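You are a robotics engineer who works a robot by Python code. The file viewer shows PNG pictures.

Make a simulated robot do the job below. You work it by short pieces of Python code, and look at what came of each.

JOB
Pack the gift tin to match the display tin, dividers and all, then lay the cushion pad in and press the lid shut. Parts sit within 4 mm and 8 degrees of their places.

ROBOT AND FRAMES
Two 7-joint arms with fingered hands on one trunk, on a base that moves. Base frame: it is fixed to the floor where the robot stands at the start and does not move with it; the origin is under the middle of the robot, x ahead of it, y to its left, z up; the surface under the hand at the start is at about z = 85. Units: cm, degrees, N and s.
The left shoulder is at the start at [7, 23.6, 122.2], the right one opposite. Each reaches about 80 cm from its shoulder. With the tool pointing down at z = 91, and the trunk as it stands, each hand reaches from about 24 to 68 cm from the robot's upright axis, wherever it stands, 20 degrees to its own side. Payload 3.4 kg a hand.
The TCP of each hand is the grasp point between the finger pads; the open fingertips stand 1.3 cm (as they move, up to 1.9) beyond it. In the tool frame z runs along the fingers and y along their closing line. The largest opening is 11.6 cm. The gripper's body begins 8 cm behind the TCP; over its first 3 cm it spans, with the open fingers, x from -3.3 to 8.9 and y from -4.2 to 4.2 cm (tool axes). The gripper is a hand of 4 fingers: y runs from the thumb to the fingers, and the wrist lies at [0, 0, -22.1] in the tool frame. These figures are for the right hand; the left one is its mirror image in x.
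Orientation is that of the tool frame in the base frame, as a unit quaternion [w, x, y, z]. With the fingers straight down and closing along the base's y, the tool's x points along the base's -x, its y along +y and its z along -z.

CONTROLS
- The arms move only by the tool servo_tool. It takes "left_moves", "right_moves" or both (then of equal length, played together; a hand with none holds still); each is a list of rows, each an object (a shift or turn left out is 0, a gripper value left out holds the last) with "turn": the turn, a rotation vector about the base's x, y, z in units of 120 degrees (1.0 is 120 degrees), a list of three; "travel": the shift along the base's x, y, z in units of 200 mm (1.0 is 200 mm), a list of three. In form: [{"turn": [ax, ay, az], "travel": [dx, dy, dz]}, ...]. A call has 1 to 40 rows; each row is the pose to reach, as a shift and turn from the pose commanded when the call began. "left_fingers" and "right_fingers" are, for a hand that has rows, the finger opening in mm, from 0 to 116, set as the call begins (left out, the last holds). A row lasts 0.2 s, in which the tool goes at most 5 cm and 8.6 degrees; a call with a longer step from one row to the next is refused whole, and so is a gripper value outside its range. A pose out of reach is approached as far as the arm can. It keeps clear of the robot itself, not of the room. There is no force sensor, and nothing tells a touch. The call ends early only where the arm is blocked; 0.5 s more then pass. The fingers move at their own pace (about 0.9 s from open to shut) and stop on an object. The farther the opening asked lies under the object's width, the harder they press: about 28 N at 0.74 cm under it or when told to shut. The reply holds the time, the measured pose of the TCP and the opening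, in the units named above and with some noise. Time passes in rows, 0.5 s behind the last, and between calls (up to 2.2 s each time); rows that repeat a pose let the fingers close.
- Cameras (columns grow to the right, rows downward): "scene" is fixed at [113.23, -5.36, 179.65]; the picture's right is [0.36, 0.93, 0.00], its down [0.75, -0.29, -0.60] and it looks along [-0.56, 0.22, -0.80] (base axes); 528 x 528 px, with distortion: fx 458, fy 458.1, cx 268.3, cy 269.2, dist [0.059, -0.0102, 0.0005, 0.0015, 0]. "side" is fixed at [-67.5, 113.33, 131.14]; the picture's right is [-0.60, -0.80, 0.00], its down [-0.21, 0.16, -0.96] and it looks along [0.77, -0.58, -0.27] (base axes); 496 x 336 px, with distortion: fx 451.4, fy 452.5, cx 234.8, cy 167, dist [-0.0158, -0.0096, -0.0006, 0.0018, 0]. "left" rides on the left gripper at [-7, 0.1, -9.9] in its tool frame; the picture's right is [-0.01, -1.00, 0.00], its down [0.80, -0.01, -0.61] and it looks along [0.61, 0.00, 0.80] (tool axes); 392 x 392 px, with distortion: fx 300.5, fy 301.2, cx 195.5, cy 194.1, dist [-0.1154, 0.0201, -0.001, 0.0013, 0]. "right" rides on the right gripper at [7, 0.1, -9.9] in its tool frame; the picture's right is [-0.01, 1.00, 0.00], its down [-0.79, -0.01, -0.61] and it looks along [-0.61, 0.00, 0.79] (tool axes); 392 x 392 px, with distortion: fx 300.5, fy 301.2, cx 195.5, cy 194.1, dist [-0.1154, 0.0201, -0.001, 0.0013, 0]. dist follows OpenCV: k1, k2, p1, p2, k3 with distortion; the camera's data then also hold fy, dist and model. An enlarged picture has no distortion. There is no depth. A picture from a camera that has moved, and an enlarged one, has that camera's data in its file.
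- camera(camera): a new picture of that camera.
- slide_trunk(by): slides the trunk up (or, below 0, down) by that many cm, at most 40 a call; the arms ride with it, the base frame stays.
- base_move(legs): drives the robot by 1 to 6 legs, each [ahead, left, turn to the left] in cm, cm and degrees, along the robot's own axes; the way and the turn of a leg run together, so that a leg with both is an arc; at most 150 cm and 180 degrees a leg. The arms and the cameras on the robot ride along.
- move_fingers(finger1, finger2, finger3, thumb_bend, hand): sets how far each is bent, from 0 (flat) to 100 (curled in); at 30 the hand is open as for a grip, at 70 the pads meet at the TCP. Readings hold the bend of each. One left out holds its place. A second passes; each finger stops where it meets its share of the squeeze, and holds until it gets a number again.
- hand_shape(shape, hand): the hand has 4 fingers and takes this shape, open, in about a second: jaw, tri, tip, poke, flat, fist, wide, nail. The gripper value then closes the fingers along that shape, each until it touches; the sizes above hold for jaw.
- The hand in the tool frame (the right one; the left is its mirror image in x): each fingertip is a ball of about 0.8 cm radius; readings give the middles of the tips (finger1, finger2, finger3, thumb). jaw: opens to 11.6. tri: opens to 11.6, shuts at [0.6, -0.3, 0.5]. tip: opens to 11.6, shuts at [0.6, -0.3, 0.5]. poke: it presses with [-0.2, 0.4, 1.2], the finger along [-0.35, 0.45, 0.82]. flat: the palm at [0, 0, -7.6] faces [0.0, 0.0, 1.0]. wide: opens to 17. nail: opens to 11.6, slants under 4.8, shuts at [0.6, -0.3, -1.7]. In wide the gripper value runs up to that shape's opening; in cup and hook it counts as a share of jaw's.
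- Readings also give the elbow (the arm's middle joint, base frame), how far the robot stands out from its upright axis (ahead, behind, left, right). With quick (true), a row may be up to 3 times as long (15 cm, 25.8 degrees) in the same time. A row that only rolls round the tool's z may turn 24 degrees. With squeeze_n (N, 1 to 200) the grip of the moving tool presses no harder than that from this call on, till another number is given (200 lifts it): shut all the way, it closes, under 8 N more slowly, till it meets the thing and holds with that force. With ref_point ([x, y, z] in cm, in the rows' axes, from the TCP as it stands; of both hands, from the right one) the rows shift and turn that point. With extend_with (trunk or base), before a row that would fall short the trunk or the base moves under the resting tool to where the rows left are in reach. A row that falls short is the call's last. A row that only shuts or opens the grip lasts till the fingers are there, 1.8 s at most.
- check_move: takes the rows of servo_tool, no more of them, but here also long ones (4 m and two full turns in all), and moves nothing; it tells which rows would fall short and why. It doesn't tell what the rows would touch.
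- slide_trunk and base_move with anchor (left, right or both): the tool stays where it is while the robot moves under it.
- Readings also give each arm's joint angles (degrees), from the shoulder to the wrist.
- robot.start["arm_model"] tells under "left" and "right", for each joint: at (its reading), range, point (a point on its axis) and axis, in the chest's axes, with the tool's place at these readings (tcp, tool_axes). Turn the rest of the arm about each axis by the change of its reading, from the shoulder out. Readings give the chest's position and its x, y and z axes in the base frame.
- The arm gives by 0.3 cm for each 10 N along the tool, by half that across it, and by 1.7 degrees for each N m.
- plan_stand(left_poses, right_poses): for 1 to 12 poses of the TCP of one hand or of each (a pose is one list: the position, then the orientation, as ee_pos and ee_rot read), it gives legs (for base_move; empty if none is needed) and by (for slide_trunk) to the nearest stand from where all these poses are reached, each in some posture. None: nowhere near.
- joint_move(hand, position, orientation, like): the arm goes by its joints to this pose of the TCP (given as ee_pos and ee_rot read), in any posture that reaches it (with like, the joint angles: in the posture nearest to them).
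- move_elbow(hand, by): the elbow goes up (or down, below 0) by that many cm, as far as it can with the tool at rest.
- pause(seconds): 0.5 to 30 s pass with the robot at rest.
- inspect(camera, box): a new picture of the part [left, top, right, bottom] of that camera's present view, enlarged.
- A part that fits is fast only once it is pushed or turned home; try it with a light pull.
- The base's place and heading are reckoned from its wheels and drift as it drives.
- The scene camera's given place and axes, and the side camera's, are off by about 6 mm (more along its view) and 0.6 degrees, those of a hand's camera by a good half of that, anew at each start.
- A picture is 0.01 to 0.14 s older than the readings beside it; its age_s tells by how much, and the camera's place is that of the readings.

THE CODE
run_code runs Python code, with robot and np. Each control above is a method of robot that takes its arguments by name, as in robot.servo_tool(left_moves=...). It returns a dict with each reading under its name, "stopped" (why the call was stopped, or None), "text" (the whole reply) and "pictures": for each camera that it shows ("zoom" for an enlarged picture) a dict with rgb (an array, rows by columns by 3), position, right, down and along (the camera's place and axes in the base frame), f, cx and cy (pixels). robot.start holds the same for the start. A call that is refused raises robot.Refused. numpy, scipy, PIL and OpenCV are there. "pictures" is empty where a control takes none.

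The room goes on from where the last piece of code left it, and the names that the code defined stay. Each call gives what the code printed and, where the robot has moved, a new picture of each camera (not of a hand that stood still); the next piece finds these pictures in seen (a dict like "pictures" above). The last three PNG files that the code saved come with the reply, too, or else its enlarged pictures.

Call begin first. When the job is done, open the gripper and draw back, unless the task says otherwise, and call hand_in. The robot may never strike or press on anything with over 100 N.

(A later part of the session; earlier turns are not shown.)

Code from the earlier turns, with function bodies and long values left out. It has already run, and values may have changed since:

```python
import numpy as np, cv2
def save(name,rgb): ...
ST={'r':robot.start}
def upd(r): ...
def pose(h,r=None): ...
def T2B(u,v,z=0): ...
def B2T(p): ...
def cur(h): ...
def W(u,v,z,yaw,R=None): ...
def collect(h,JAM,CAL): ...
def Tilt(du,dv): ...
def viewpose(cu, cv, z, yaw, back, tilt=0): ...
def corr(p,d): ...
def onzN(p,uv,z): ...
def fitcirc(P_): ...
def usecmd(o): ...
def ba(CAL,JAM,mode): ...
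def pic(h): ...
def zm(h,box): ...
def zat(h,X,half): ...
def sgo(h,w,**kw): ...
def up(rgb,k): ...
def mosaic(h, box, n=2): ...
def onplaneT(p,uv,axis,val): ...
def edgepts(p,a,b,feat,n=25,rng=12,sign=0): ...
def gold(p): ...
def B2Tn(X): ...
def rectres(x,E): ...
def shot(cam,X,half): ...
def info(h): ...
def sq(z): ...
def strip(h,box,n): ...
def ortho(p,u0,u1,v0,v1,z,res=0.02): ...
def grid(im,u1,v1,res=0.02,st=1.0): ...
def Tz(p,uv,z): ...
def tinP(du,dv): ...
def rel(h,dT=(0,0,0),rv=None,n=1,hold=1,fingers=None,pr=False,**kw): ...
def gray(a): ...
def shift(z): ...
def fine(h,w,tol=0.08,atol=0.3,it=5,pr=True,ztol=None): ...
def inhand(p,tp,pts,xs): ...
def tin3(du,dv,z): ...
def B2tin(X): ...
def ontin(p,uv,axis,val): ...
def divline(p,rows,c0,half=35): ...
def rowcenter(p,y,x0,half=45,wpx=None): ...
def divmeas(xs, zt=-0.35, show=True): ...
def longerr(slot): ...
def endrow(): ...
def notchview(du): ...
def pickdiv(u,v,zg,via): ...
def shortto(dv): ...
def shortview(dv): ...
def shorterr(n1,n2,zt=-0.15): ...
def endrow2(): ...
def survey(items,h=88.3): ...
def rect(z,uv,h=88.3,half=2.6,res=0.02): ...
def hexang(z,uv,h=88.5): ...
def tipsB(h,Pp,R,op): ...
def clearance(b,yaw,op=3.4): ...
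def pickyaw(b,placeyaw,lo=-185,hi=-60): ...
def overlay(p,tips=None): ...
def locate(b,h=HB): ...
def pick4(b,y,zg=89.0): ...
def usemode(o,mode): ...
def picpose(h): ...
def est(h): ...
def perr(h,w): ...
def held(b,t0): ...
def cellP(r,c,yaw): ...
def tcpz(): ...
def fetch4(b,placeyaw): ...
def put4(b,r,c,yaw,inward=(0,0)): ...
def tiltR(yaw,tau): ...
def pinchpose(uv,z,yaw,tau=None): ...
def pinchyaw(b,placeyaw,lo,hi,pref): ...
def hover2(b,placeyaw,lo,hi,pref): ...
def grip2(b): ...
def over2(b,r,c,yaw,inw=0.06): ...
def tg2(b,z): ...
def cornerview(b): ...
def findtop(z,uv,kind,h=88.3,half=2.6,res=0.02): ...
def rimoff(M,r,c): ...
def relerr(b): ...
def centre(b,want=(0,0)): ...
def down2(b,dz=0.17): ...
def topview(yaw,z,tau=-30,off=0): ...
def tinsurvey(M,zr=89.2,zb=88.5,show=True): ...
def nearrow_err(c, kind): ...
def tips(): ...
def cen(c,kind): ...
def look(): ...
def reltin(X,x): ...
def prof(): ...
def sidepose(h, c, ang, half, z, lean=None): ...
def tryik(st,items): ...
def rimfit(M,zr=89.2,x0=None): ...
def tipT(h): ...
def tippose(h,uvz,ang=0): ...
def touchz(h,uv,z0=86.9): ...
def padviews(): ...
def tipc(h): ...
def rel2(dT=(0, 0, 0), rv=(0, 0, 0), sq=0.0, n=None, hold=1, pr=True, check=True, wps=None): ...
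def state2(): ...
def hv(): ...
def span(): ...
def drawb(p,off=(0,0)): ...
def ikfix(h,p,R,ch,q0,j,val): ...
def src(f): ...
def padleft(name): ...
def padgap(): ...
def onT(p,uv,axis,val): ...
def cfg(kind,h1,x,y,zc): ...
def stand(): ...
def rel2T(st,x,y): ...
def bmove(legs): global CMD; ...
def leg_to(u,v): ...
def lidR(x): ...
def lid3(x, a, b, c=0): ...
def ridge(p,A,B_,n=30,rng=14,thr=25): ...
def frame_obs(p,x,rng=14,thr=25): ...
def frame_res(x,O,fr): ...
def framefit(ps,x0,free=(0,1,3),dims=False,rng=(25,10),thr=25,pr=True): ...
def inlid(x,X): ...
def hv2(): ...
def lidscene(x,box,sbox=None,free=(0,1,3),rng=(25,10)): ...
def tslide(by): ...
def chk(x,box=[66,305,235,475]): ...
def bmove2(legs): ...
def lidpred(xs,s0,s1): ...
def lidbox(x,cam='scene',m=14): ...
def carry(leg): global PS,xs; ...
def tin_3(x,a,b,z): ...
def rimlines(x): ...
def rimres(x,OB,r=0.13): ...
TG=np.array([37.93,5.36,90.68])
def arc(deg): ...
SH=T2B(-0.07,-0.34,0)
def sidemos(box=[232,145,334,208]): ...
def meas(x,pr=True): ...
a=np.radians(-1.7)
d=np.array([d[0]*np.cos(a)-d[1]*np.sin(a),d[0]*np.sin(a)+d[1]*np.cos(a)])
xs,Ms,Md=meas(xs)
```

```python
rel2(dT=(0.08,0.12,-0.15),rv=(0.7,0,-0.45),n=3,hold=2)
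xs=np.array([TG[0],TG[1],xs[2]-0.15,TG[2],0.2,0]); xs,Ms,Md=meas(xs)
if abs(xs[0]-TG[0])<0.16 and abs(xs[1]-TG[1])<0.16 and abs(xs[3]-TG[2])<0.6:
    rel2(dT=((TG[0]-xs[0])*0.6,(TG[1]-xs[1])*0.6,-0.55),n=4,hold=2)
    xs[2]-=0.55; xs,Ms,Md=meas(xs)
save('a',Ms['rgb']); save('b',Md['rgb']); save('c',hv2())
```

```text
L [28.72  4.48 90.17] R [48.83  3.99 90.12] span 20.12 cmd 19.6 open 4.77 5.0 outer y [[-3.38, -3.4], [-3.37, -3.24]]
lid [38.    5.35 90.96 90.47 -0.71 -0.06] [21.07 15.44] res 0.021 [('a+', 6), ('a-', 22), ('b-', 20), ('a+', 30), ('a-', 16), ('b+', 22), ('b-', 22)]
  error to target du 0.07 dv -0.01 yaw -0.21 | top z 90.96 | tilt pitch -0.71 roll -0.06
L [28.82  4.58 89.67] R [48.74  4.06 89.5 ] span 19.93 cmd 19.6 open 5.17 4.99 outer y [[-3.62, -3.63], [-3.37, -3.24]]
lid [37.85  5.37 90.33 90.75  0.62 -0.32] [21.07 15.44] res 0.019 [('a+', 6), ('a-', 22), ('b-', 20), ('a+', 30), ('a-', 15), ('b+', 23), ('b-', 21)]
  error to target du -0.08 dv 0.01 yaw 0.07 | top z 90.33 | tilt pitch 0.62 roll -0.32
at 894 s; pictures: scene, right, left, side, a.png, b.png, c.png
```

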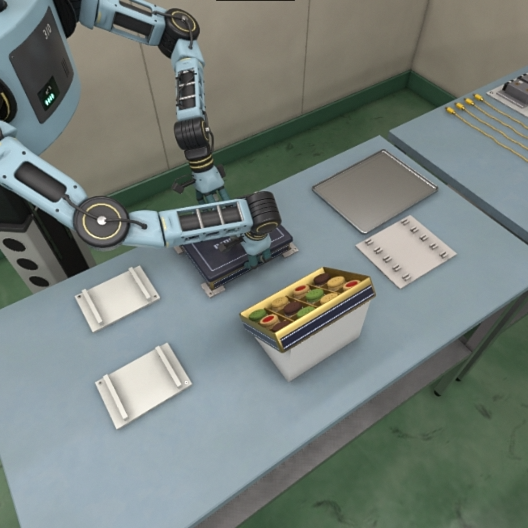

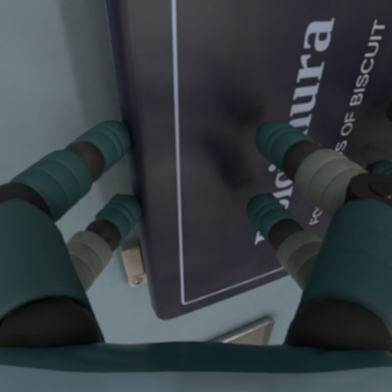

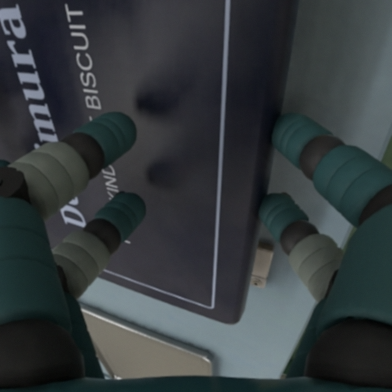

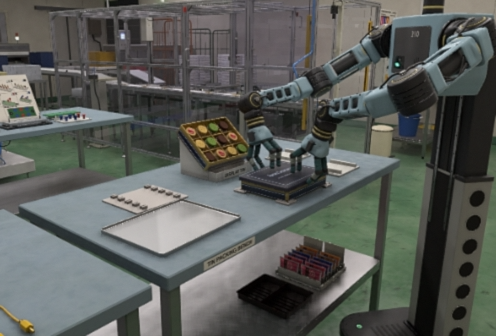

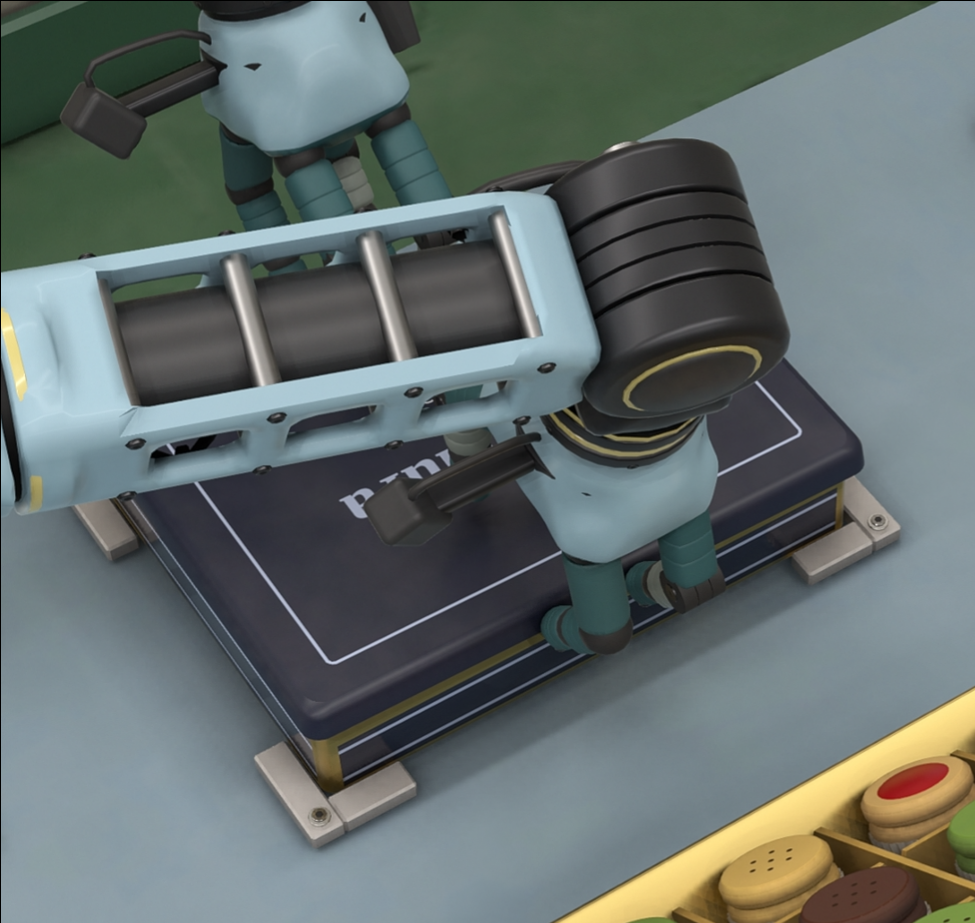

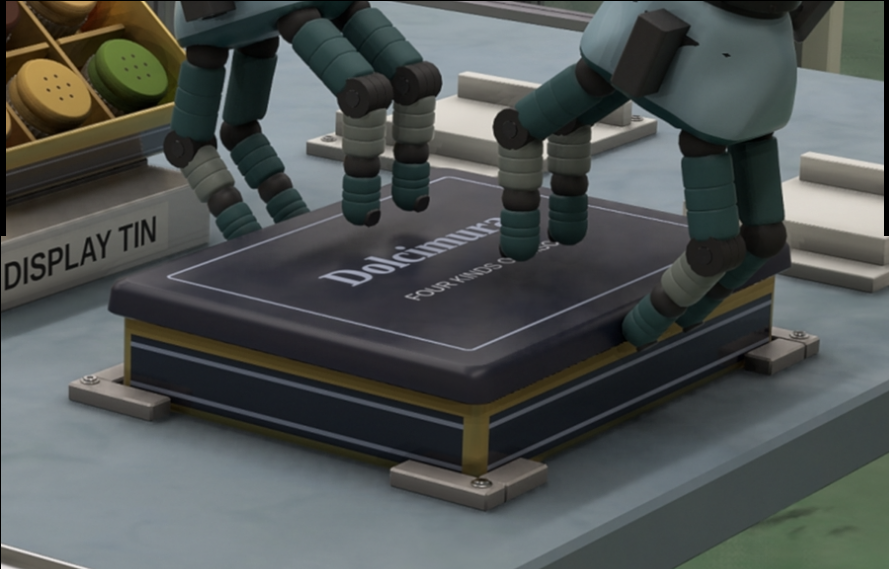

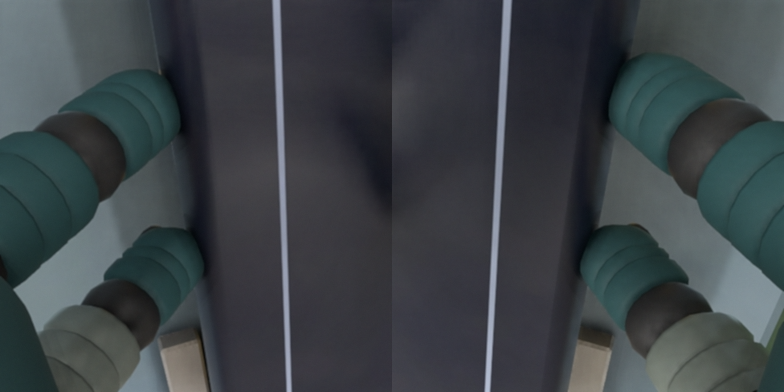

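```python
rel2(dT=(0.04,0,-0.35),n=3,hold=2); xs[2]-=0.3; xs,Ms,Md=meas(xs)
z1=xs[2]
rel2(dT=(0,0,-0.3),n=3,hold=2); xs[2]-=0.15; xs,Ms,Md=meas(xs)
save('a',Ms['rgb']); save('b',Md['rgb']); save('c',hv2())
```

```text
L [28.78  4.66 89.38] R [48.87  4.09 89.23] span 20.1 cmd 19.6 open 4.63 4.97 outer y [[-3.41, -3.34], [-3.37, -3.24]]
lid [37.97  5.36 90.13 90.62  0.66  0.08] [21.07 15.44] res 0.02 [('a+', 6), ('a-', 23), ('b-', 20), ('a+', 29), ('a-', 18), ('b+', 23), ('b-', 21)]
  error to target du 0.04 dv -0.00 yaw -0.06 | top z 90.13 | tilt pitch 0.66 roll 0.08
L [28.73  4.5  89.01] R [48.83  4.21 89.01] span 20.09 cmd 19.6 open 4.91 4.96 outer y [[-3.58, -3.54], [-3.37, -3.29]]
lid [37.9   5.39 89.85 91.06 -0.14 -0.08] [21.07 15.44] res 0.022 [('a+', 5), ('a-', 24), ('b-', 20), ('a+', 30), ('a-', 18), ('b+', 23), ('b-', 21)]
  error to target du -0.03 dv 0.03 yaw 0.38 | top z 89.85 | tilt pitch -0.14 roll -0.08
at 897 s; pictures: scene, right, left, side, a.png, b.png, c.png
```

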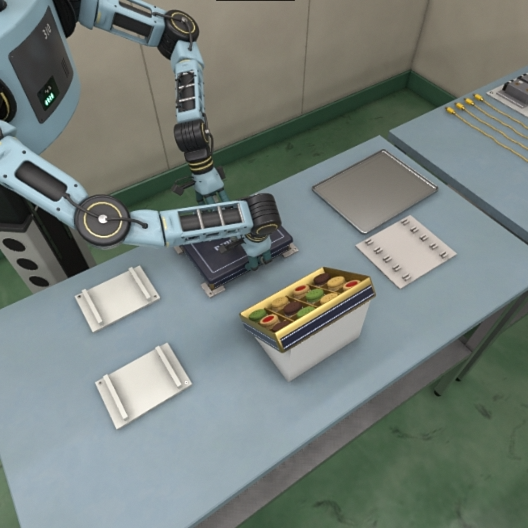

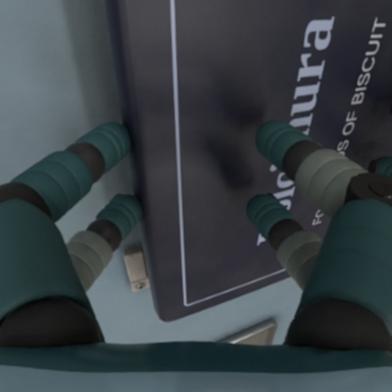

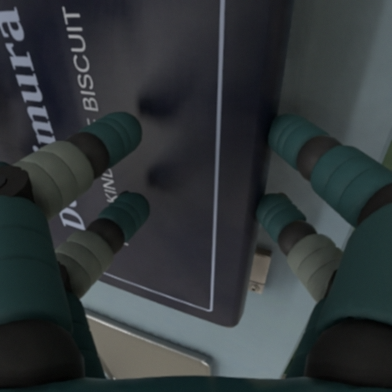

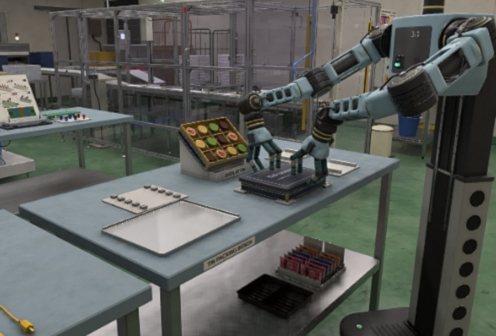

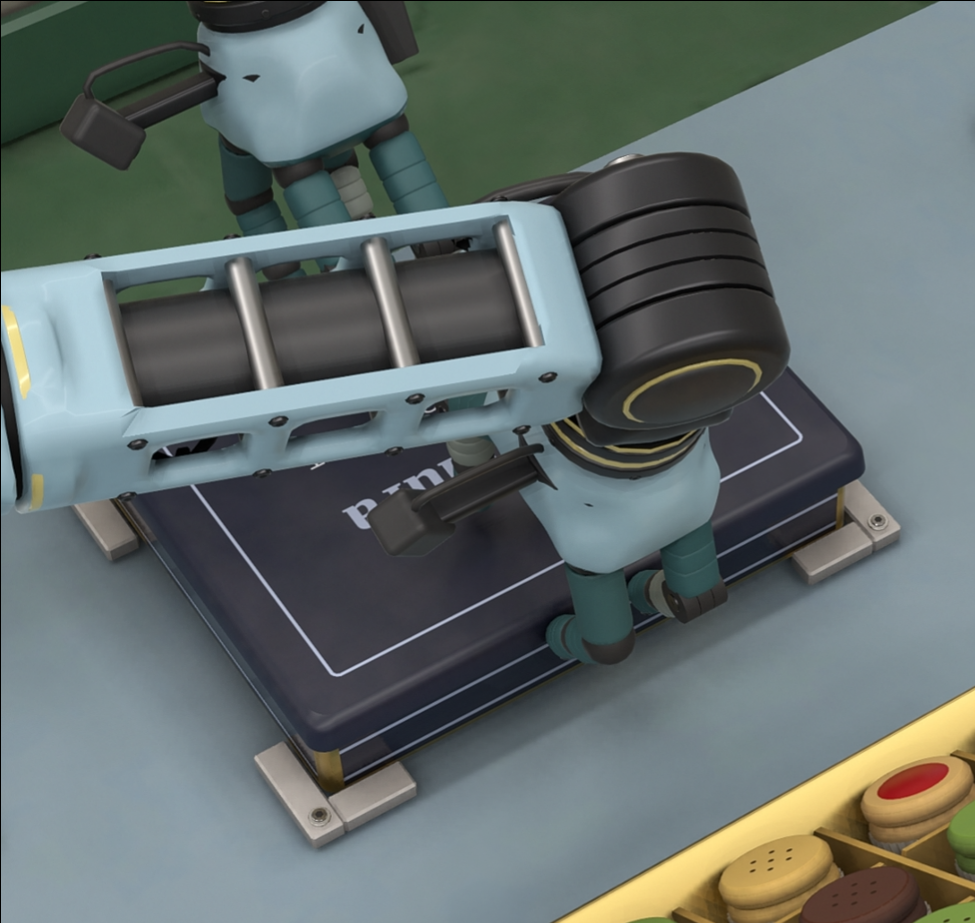

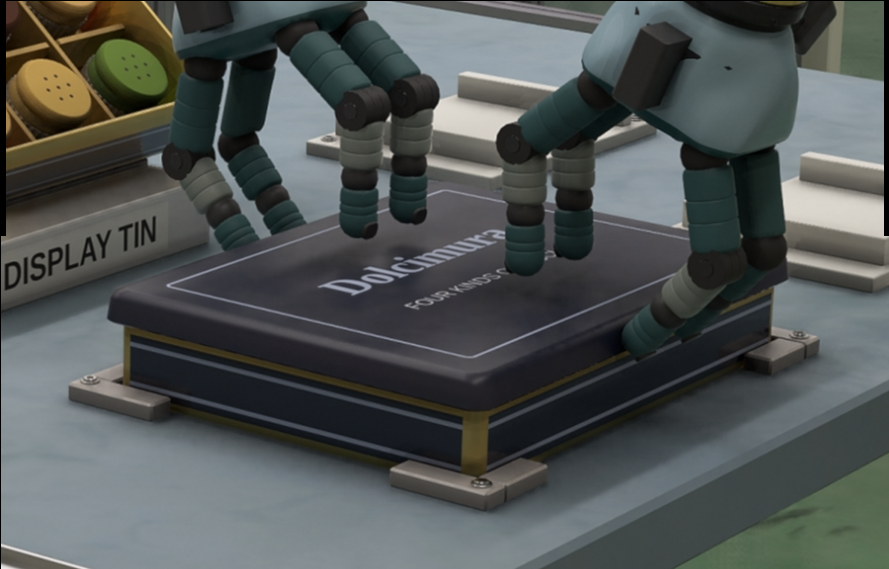

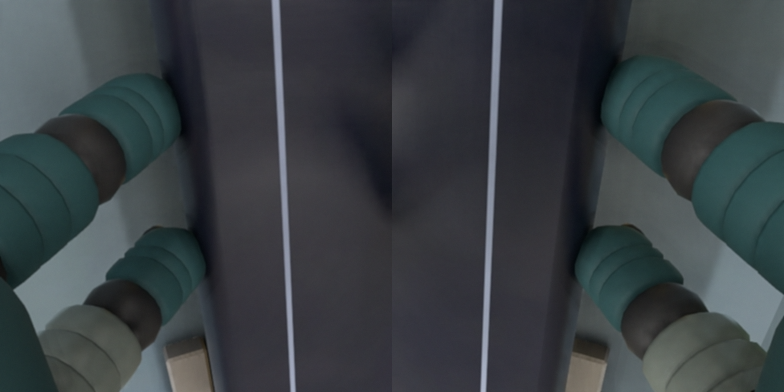

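```python
rel2(dT=(0,0,-0.3),rv=(0,0,-0.25),n=3,hold=2); xs[2]-=0.15; xs,Ms,Md=meas(xs)
save('a',Md['rgb'])
```

```text
L [28.79  4.51 88.82] R [48.84  4.14 88.79] span 20.06 cmd 19.6 open 4.92 4.95 outer y [[-3.49, -3.38], [-3.14, -3.29]]
lid [37.9   5.38 89.85 91.04 -0.15 -0.1 ] [21.07 15.44] res 0.019 [('a+', 6), ('a-', 23), ('b-', 19), ('a+', 30), ('a-', 18), ('b+', 24), ('b-', 21)]
  error to target du -0.03 dv 0.02 yaw 0.36 | top z 89.85 | tilt pitch -0.15 roll -0.10
at 899 s; pictures: scene, side, a.png
```

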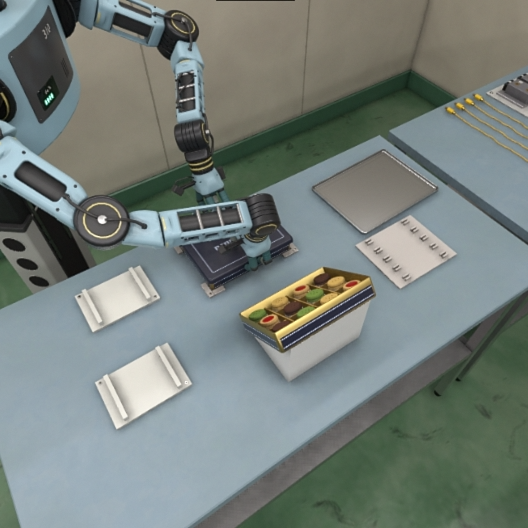

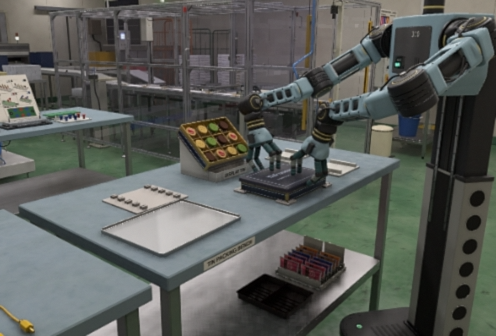

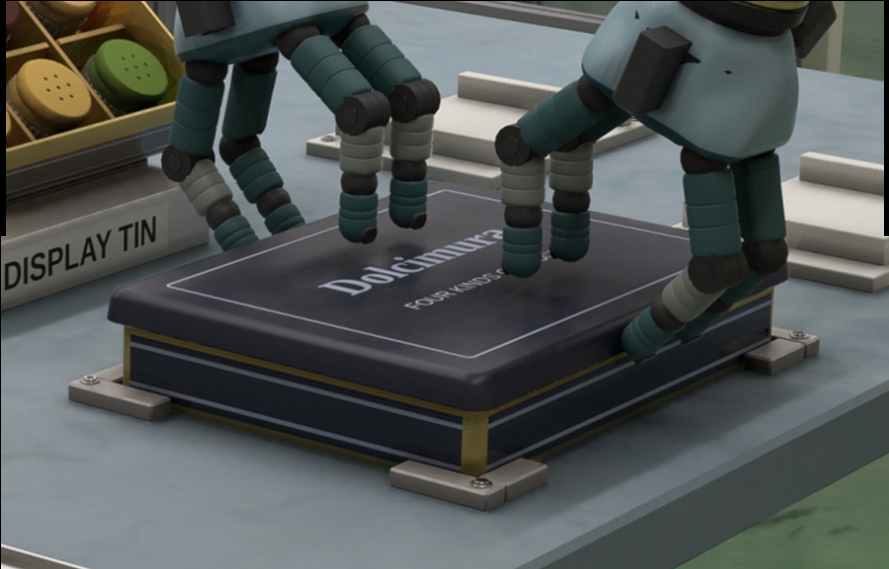

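```python
rel2(dT=(0,0,0.15),sq=-0.6,n=3,hold=1)
rel2(dT=(0,0,0.3),sq=-1.2,n=3,hold=1)
rel2(dT=(0,0,6),sq=-1.0,n=5,hold=1)
sgo('right',[(cur('right')[0]+T2B(0,-22,6),None)],hold=1)
xs,Ms,Md=meas(xs); save('a',Ms['rgb']); save('b',Md['rgb']); X_REST=xs.copy(); MD_REST=Md; MS_REST=Ms
```

```text
L [28.45  4.61 88.8 ] R [49.12  4.15 88.72] span 20.68 cmd 20.8 open 5.02 4.89 outer y [[-3.3, -3.23], [-3.15, -3.29]]
L [27.23  4.8  89.05] R [50.38  4.   89.06] span 23.16 cmd 23.2 open 5.09 4.88 outer y [[-3.3, -3.23], [-3.15, -3.29]]
L [26.02  4.8  95.31] R [51.47  3.76 94.94] span 25.47 cmd 25.2 open 5.09 4.88 outer y [[-3.3, -3.23], [-3.15, -3.29]]
right T [ 48.66 -18.25 102.88] err [-0.28  0.35  0.26] [ 0.05 -0.35  0.32] open 4.94 J [32, 73, -41, 110, -84, 89, 82]
lid [37.94  5.42 89.86 90.62 -0.09  0.03] [21.07 15.44] res 0.017 [('a+', 30), ('a-', 30), ('b+', 30), ('b-', 30), ('a+', 30), ('a-', 29), ('b+', 30), ('b-', 30)]
  error to target du 0.01 dv 0.06 yaw -0.06 | top z 89.86 | tilt pitch -0.09 roll 0.03
at 905 s; pictures: scene, right, left, side, a.png, b.png
```

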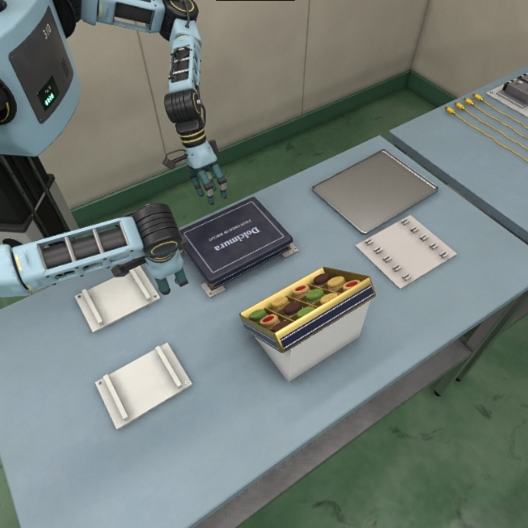

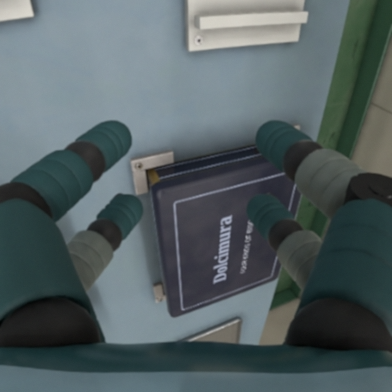

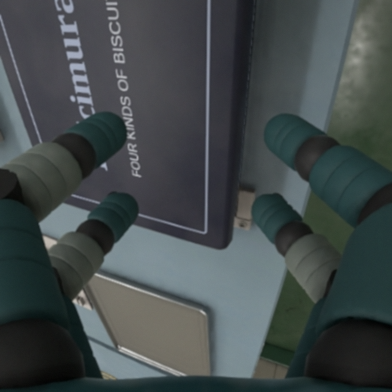

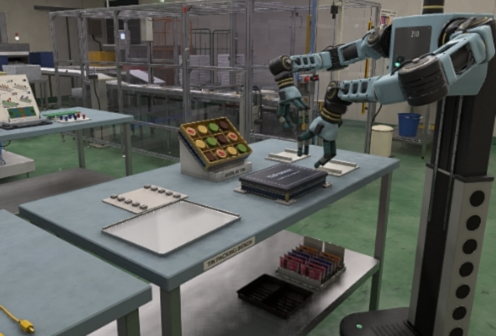

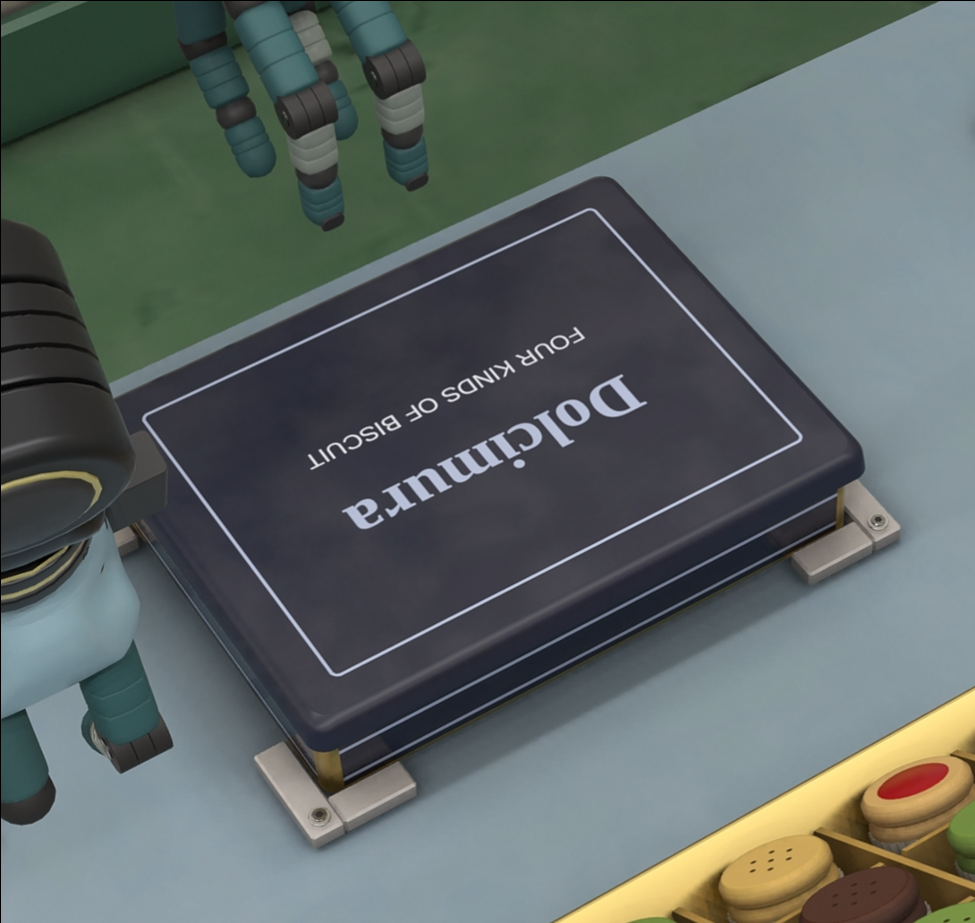

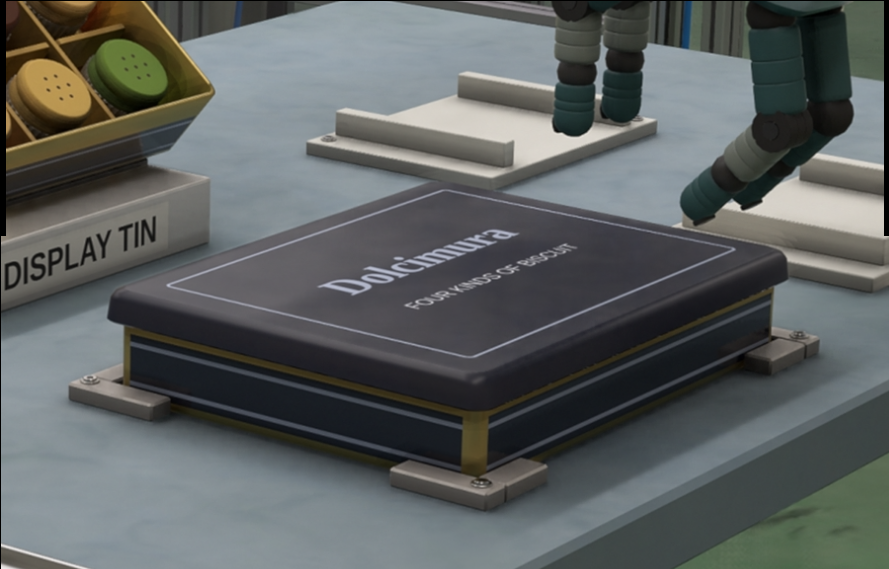

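```python
sgo('right',[(cur('right')[0]+T2B(0,-8,2),None)],hold=1)
CP=np.array([38.8,4.35])
sgo('left',[W(33,4.5,99,-91),W(CP[0],CP[1],97,-91)],hold=1)
r=upd(robot.hand_shape(shape='fist',hand='left')); info('left'); print(B2T(pose('left')[0]))
save('a',sidemos([232,135,334,208])['rgb']); save('b',mosaic('scene',[168,160,304,300],2)['rgb'])
```

```text
right T [ 48.52 -26.11 104.83] err [-0.44  0.46  0.21] [ 0.05 -0.35  0.32] open 4.94 J [25, 98, -42, 120, -70, 76, 71]
!! off target [-0.47  0.56  0.73] [0.23 0.1  0.31]
t: 909.0
left_ee_pos: [36.51, 13.08, 97.73]
left_ee_rot: [-0.002, 0.632, 0.775, 0.001]
left_opening: 5.09
left_shape: jaw
left_bend: [53.0, 53.0, 53.0, 52.0]
left_fingertips: [[-1.9, 3.28, 0.44], [1.93, 3.27, 0.32], [1.88, -3.3, 0.33], [-1.83, -3.23, 0.4]]
left_joint angles: [73.6, -2.5, -91.0, 62.0, 75.3, -82.2, 14.8]
left_elbow: [5.89, 11.69, 124.73]
right_ee_pos: [52.93, -15.1, 104.84]
right_ee_rot: [0.136, 0.756, -0.626, -0.132]
right_opening: 4.94
right_shape: jaw
right_bend: [53.0, 53.0, 53.0, 53.0]
right_fingertips: [[1.93, 3.28, 0.35], [-1.93, 3.33, 0.42], [-1.86, -3.15, 0.49], [1.85, -3.29, 0.48]]
right_joint angles: [24.8, 98.0, -41.9, 120.0, -69.9, 75.9, 71.5]
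right_elbow: [57.22, -43.02, 135.44]
left joints allow a turn about the tool's z of: [180.0, -160.0]
trunk travel left (down, up): [-83.2, 10.8]
robot x, y, heading: [8.22, -26.71, 62.1]
stands out: [54.6, 26.3, 28.9, 57.6]
chest position: [8.45, -26.58, 132.53]
chest axes: [[0.4625, 0.8866, -0.0022], [-0.8866, 0.4625, 0.0013], [0.0022, 0.0014, 1.0]]
left T [38.46  5.   97.73] err [-0.47  0.56  0.73] [0.23 0.1  0.31] open 5.09 J [74, -2, -91, 62, 75, -82, 15]
fist 0.0 [83.0, 70.0, 69.0, 70.0] [[-1.86, -2.02, -0.4], [1.96, 0.46, 0.98], [1.86, -0.49, 1.09], [-1.86, -2.67, 1.29]]
[38.51  4.99 97.71]
at 911 s; pictures: scene, right, left, side, a.png, b.png
```

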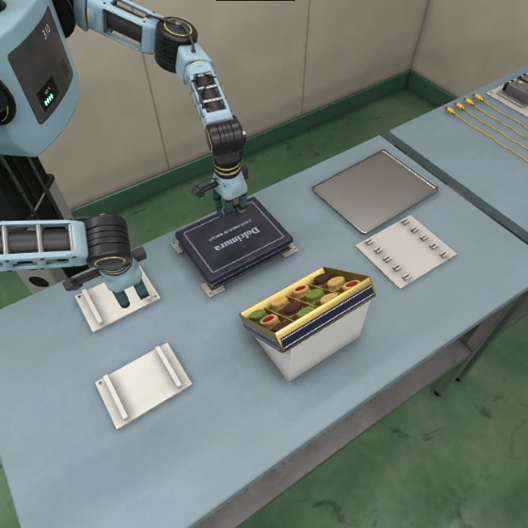

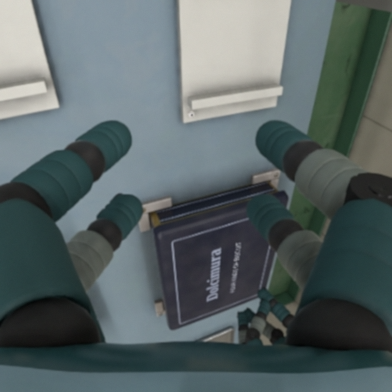

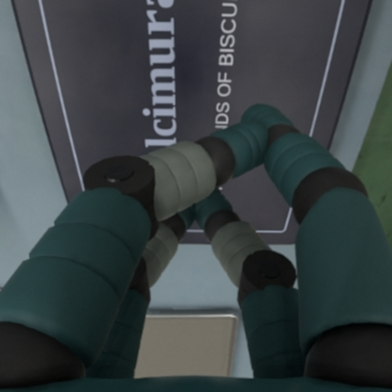

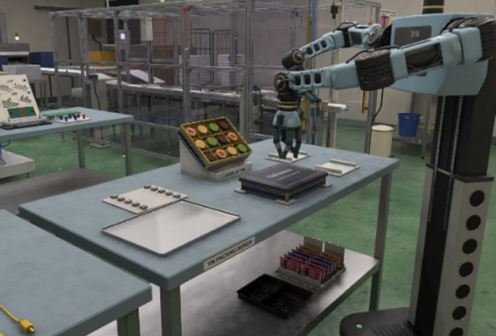

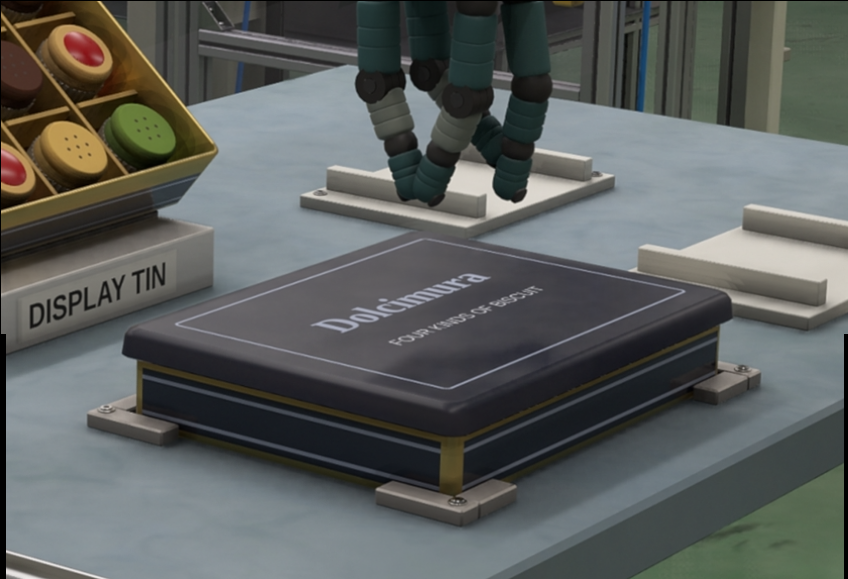

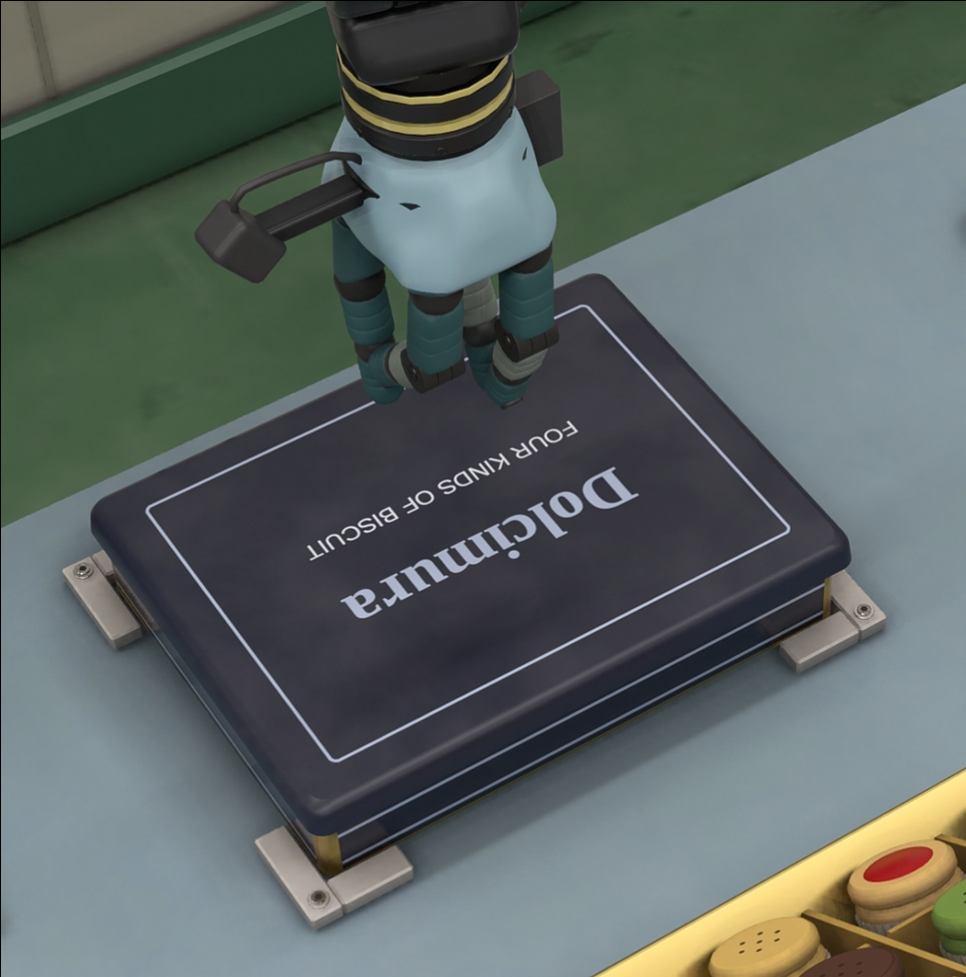

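```python
r=upd(robot.hand_shape(shape='jaw',hand='left')); CMD={'left':None,'right':None}
sgo('left',[W(CP[0],CP[1],95,-91)],hold=6,fingers=0); info('left')
sgo('left',[W(CP[0],CP[1],91.7,-91)],hold=2,step=1.0); fine('left',W(CP[0],CP[1],91.7,-91),tol=0.15,it=2); info('left')
xs,Ms,Md=meas(xs); save('a',Md['rgb']); save('b',Ms['rgb'])
```

```text
left T [38.68  4.43 95.  ] err [-0.13  0.05  0.  ] [-0.27  0.22 -0.27] open 4.13 J [71, -5, -92, 57, 74, -80, 13]
jaw 4.13 [53.0, 54.0, 56.0, 57.0] [[-1.88, 3.21, 0.49], [1.94, 3.06, 0.52], [1.86, -2.76, 0.5], [-1.89, -2.86, 0.53]]
left T [38.93  4.23 91.64] err [ 0.15 -0.09 -0.06] [-0.27  0.22 -0.27] open 0.0 J [68, -8, -95, 50, 75, -75, 10]
fine 1 [-0.02 -0.15  0.03] [0.25 0.28 0.23]
jaw 0.0 [70.0, 72.0, 72.0, 70.0] [[-1.9, 0.65, 0.44], [1.88, 0.47, 0.43], [1.9, -0.39, 0.41], [-1.83, -0.21, 0.32]]
lid [37.94  5.42 89.85 90.64 -0.13  0.07] [21.07 15.44] res 0.017 [('a+', 30), ('a-', 30), ('b+', 16), ('b-', 30), ('a+', 30), ('a-', 21), ('b+', 30), ('b-', 25)]
  error to target du 0.01 dv 0.06 yaw -0.04 | top z 89.85 | tilt pitch -0.13 roll 0.07
at 917 s; pictures: scene, left, side, a.png, b.png
```

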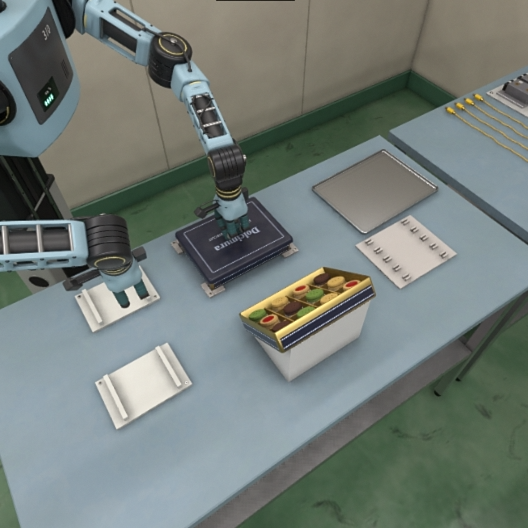

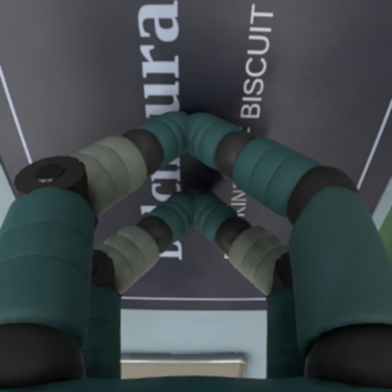

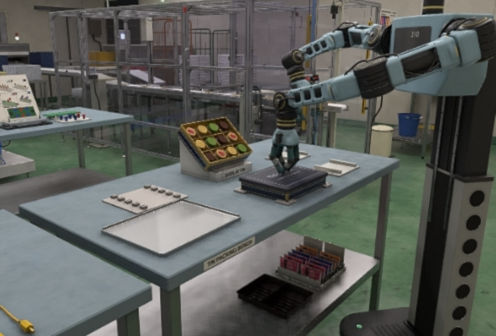

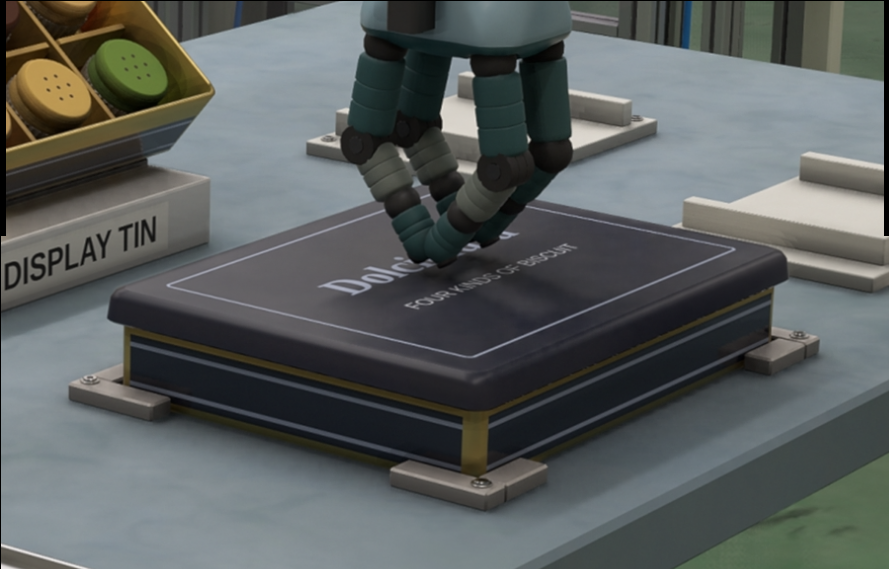

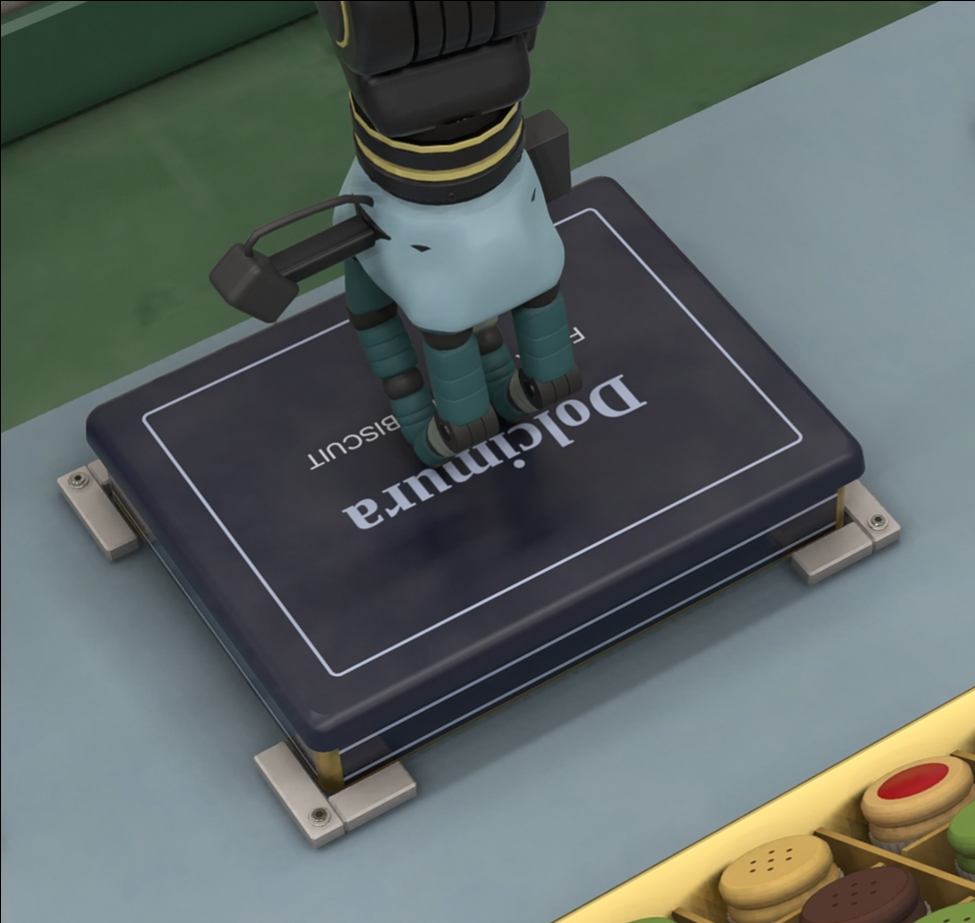

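```python
def zmean(h,n=1): return pose(h)[0][2]
z0=zmean('left'); cz=0
def pstep(d,h='left'):
    global cz,xs,Ms,Md
    r=rel(h,(0,0,-d),n=2,hold=2); cz+=d; z=zmean(h); give=z-(z0-cz)
    Ms=mosaic('scene',[168,180,304,300],2); Md=sidemos(); xs=framefit([Ms,Md],xs,free=(0,1,2,3,4,5),rng=(12,8),thr=15,pr=False)
    print('cmd %.2f meas %.2f give %.2f (~%d N) lid z %.2f tilt %.2f %.2f'%(z0-cz,z,give,give/0.03,xs[2],xs[4],xs[5]),np.array(r[h+'_fingertips'])[:,2],r.get('stopped'))
    return give,r
g,r=pstep(0.5)
for i in range(4):
    g,r=pstep(0.25)
    if g>0.9 or r.get('stopped'): break
save('a',Md['rgb'])
```

```text
cmd 91.35 meas 91.45 give 0.10 (~3 N) lid z 89.85 tilt -0.13 0.08 [0.44 0.43 0.41 0.32] None
cmd 91.10 meas 91.37 give 0.27 (~9 N) lid z 89.85 tilt -0.13 0.07 [0.42 0.43 0.41 0.34] None
cmd 90.85 meas 91.36 give 0.51 (~17 N) lid z 89.85 tilt -0.13 0.07 [0.42 0.43 0.38 0.34] None
cmd 90.60 meas 91.35 give 0.75 (~25 N) lid z 89.85 tilt -0.12 0.07 [0.42 0.43 0.49 0.34] None
cmd 90.35 meas 91.34 give 0.99 (~33 N) lid z 89.85 tilt -0.13 0.07 [0.42 0.43 0.49 0.34] None
at 922 s; pictures: scene, left, side, a.png
```

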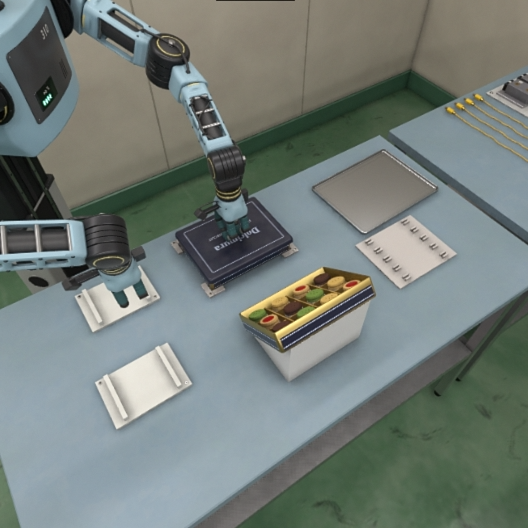

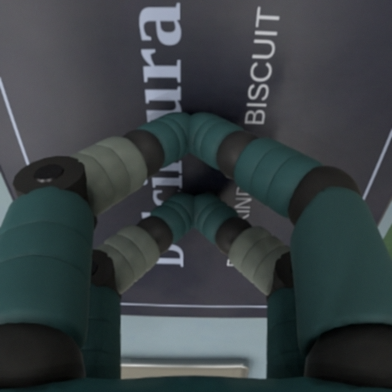

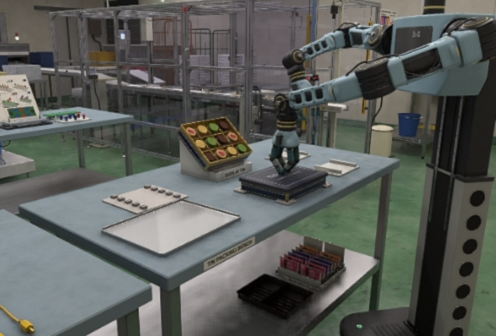

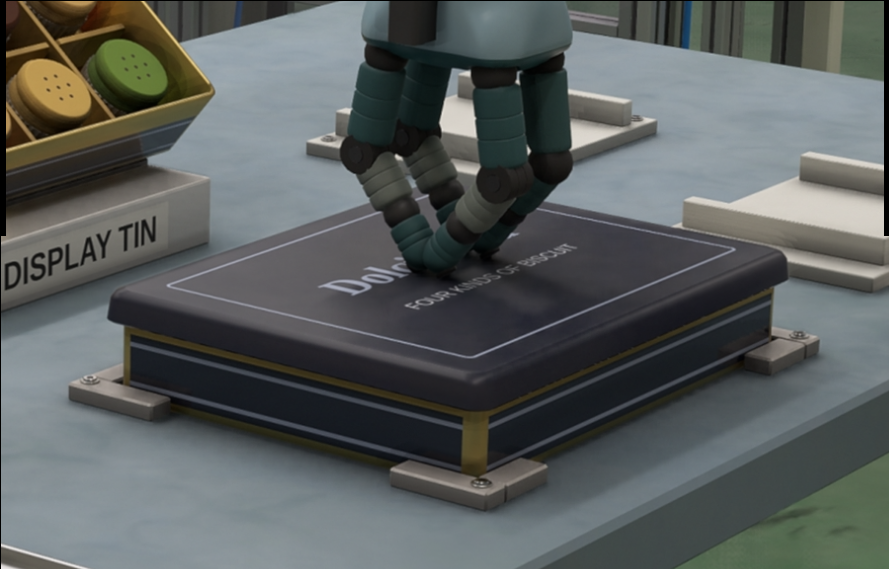

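```python
SA=zm('scene',[90,335,200,435]); SB=zm('side',[264,148,312,170]); save('a',up(SA['rgb'],2)); save('b',up(SB['rgb'],2))
SC=zm('side',[240,176,300,204]); save('c',up(SC['rgb'],2))
```

```text
at 922 s; pictures: a.png, b.png, c.png
```

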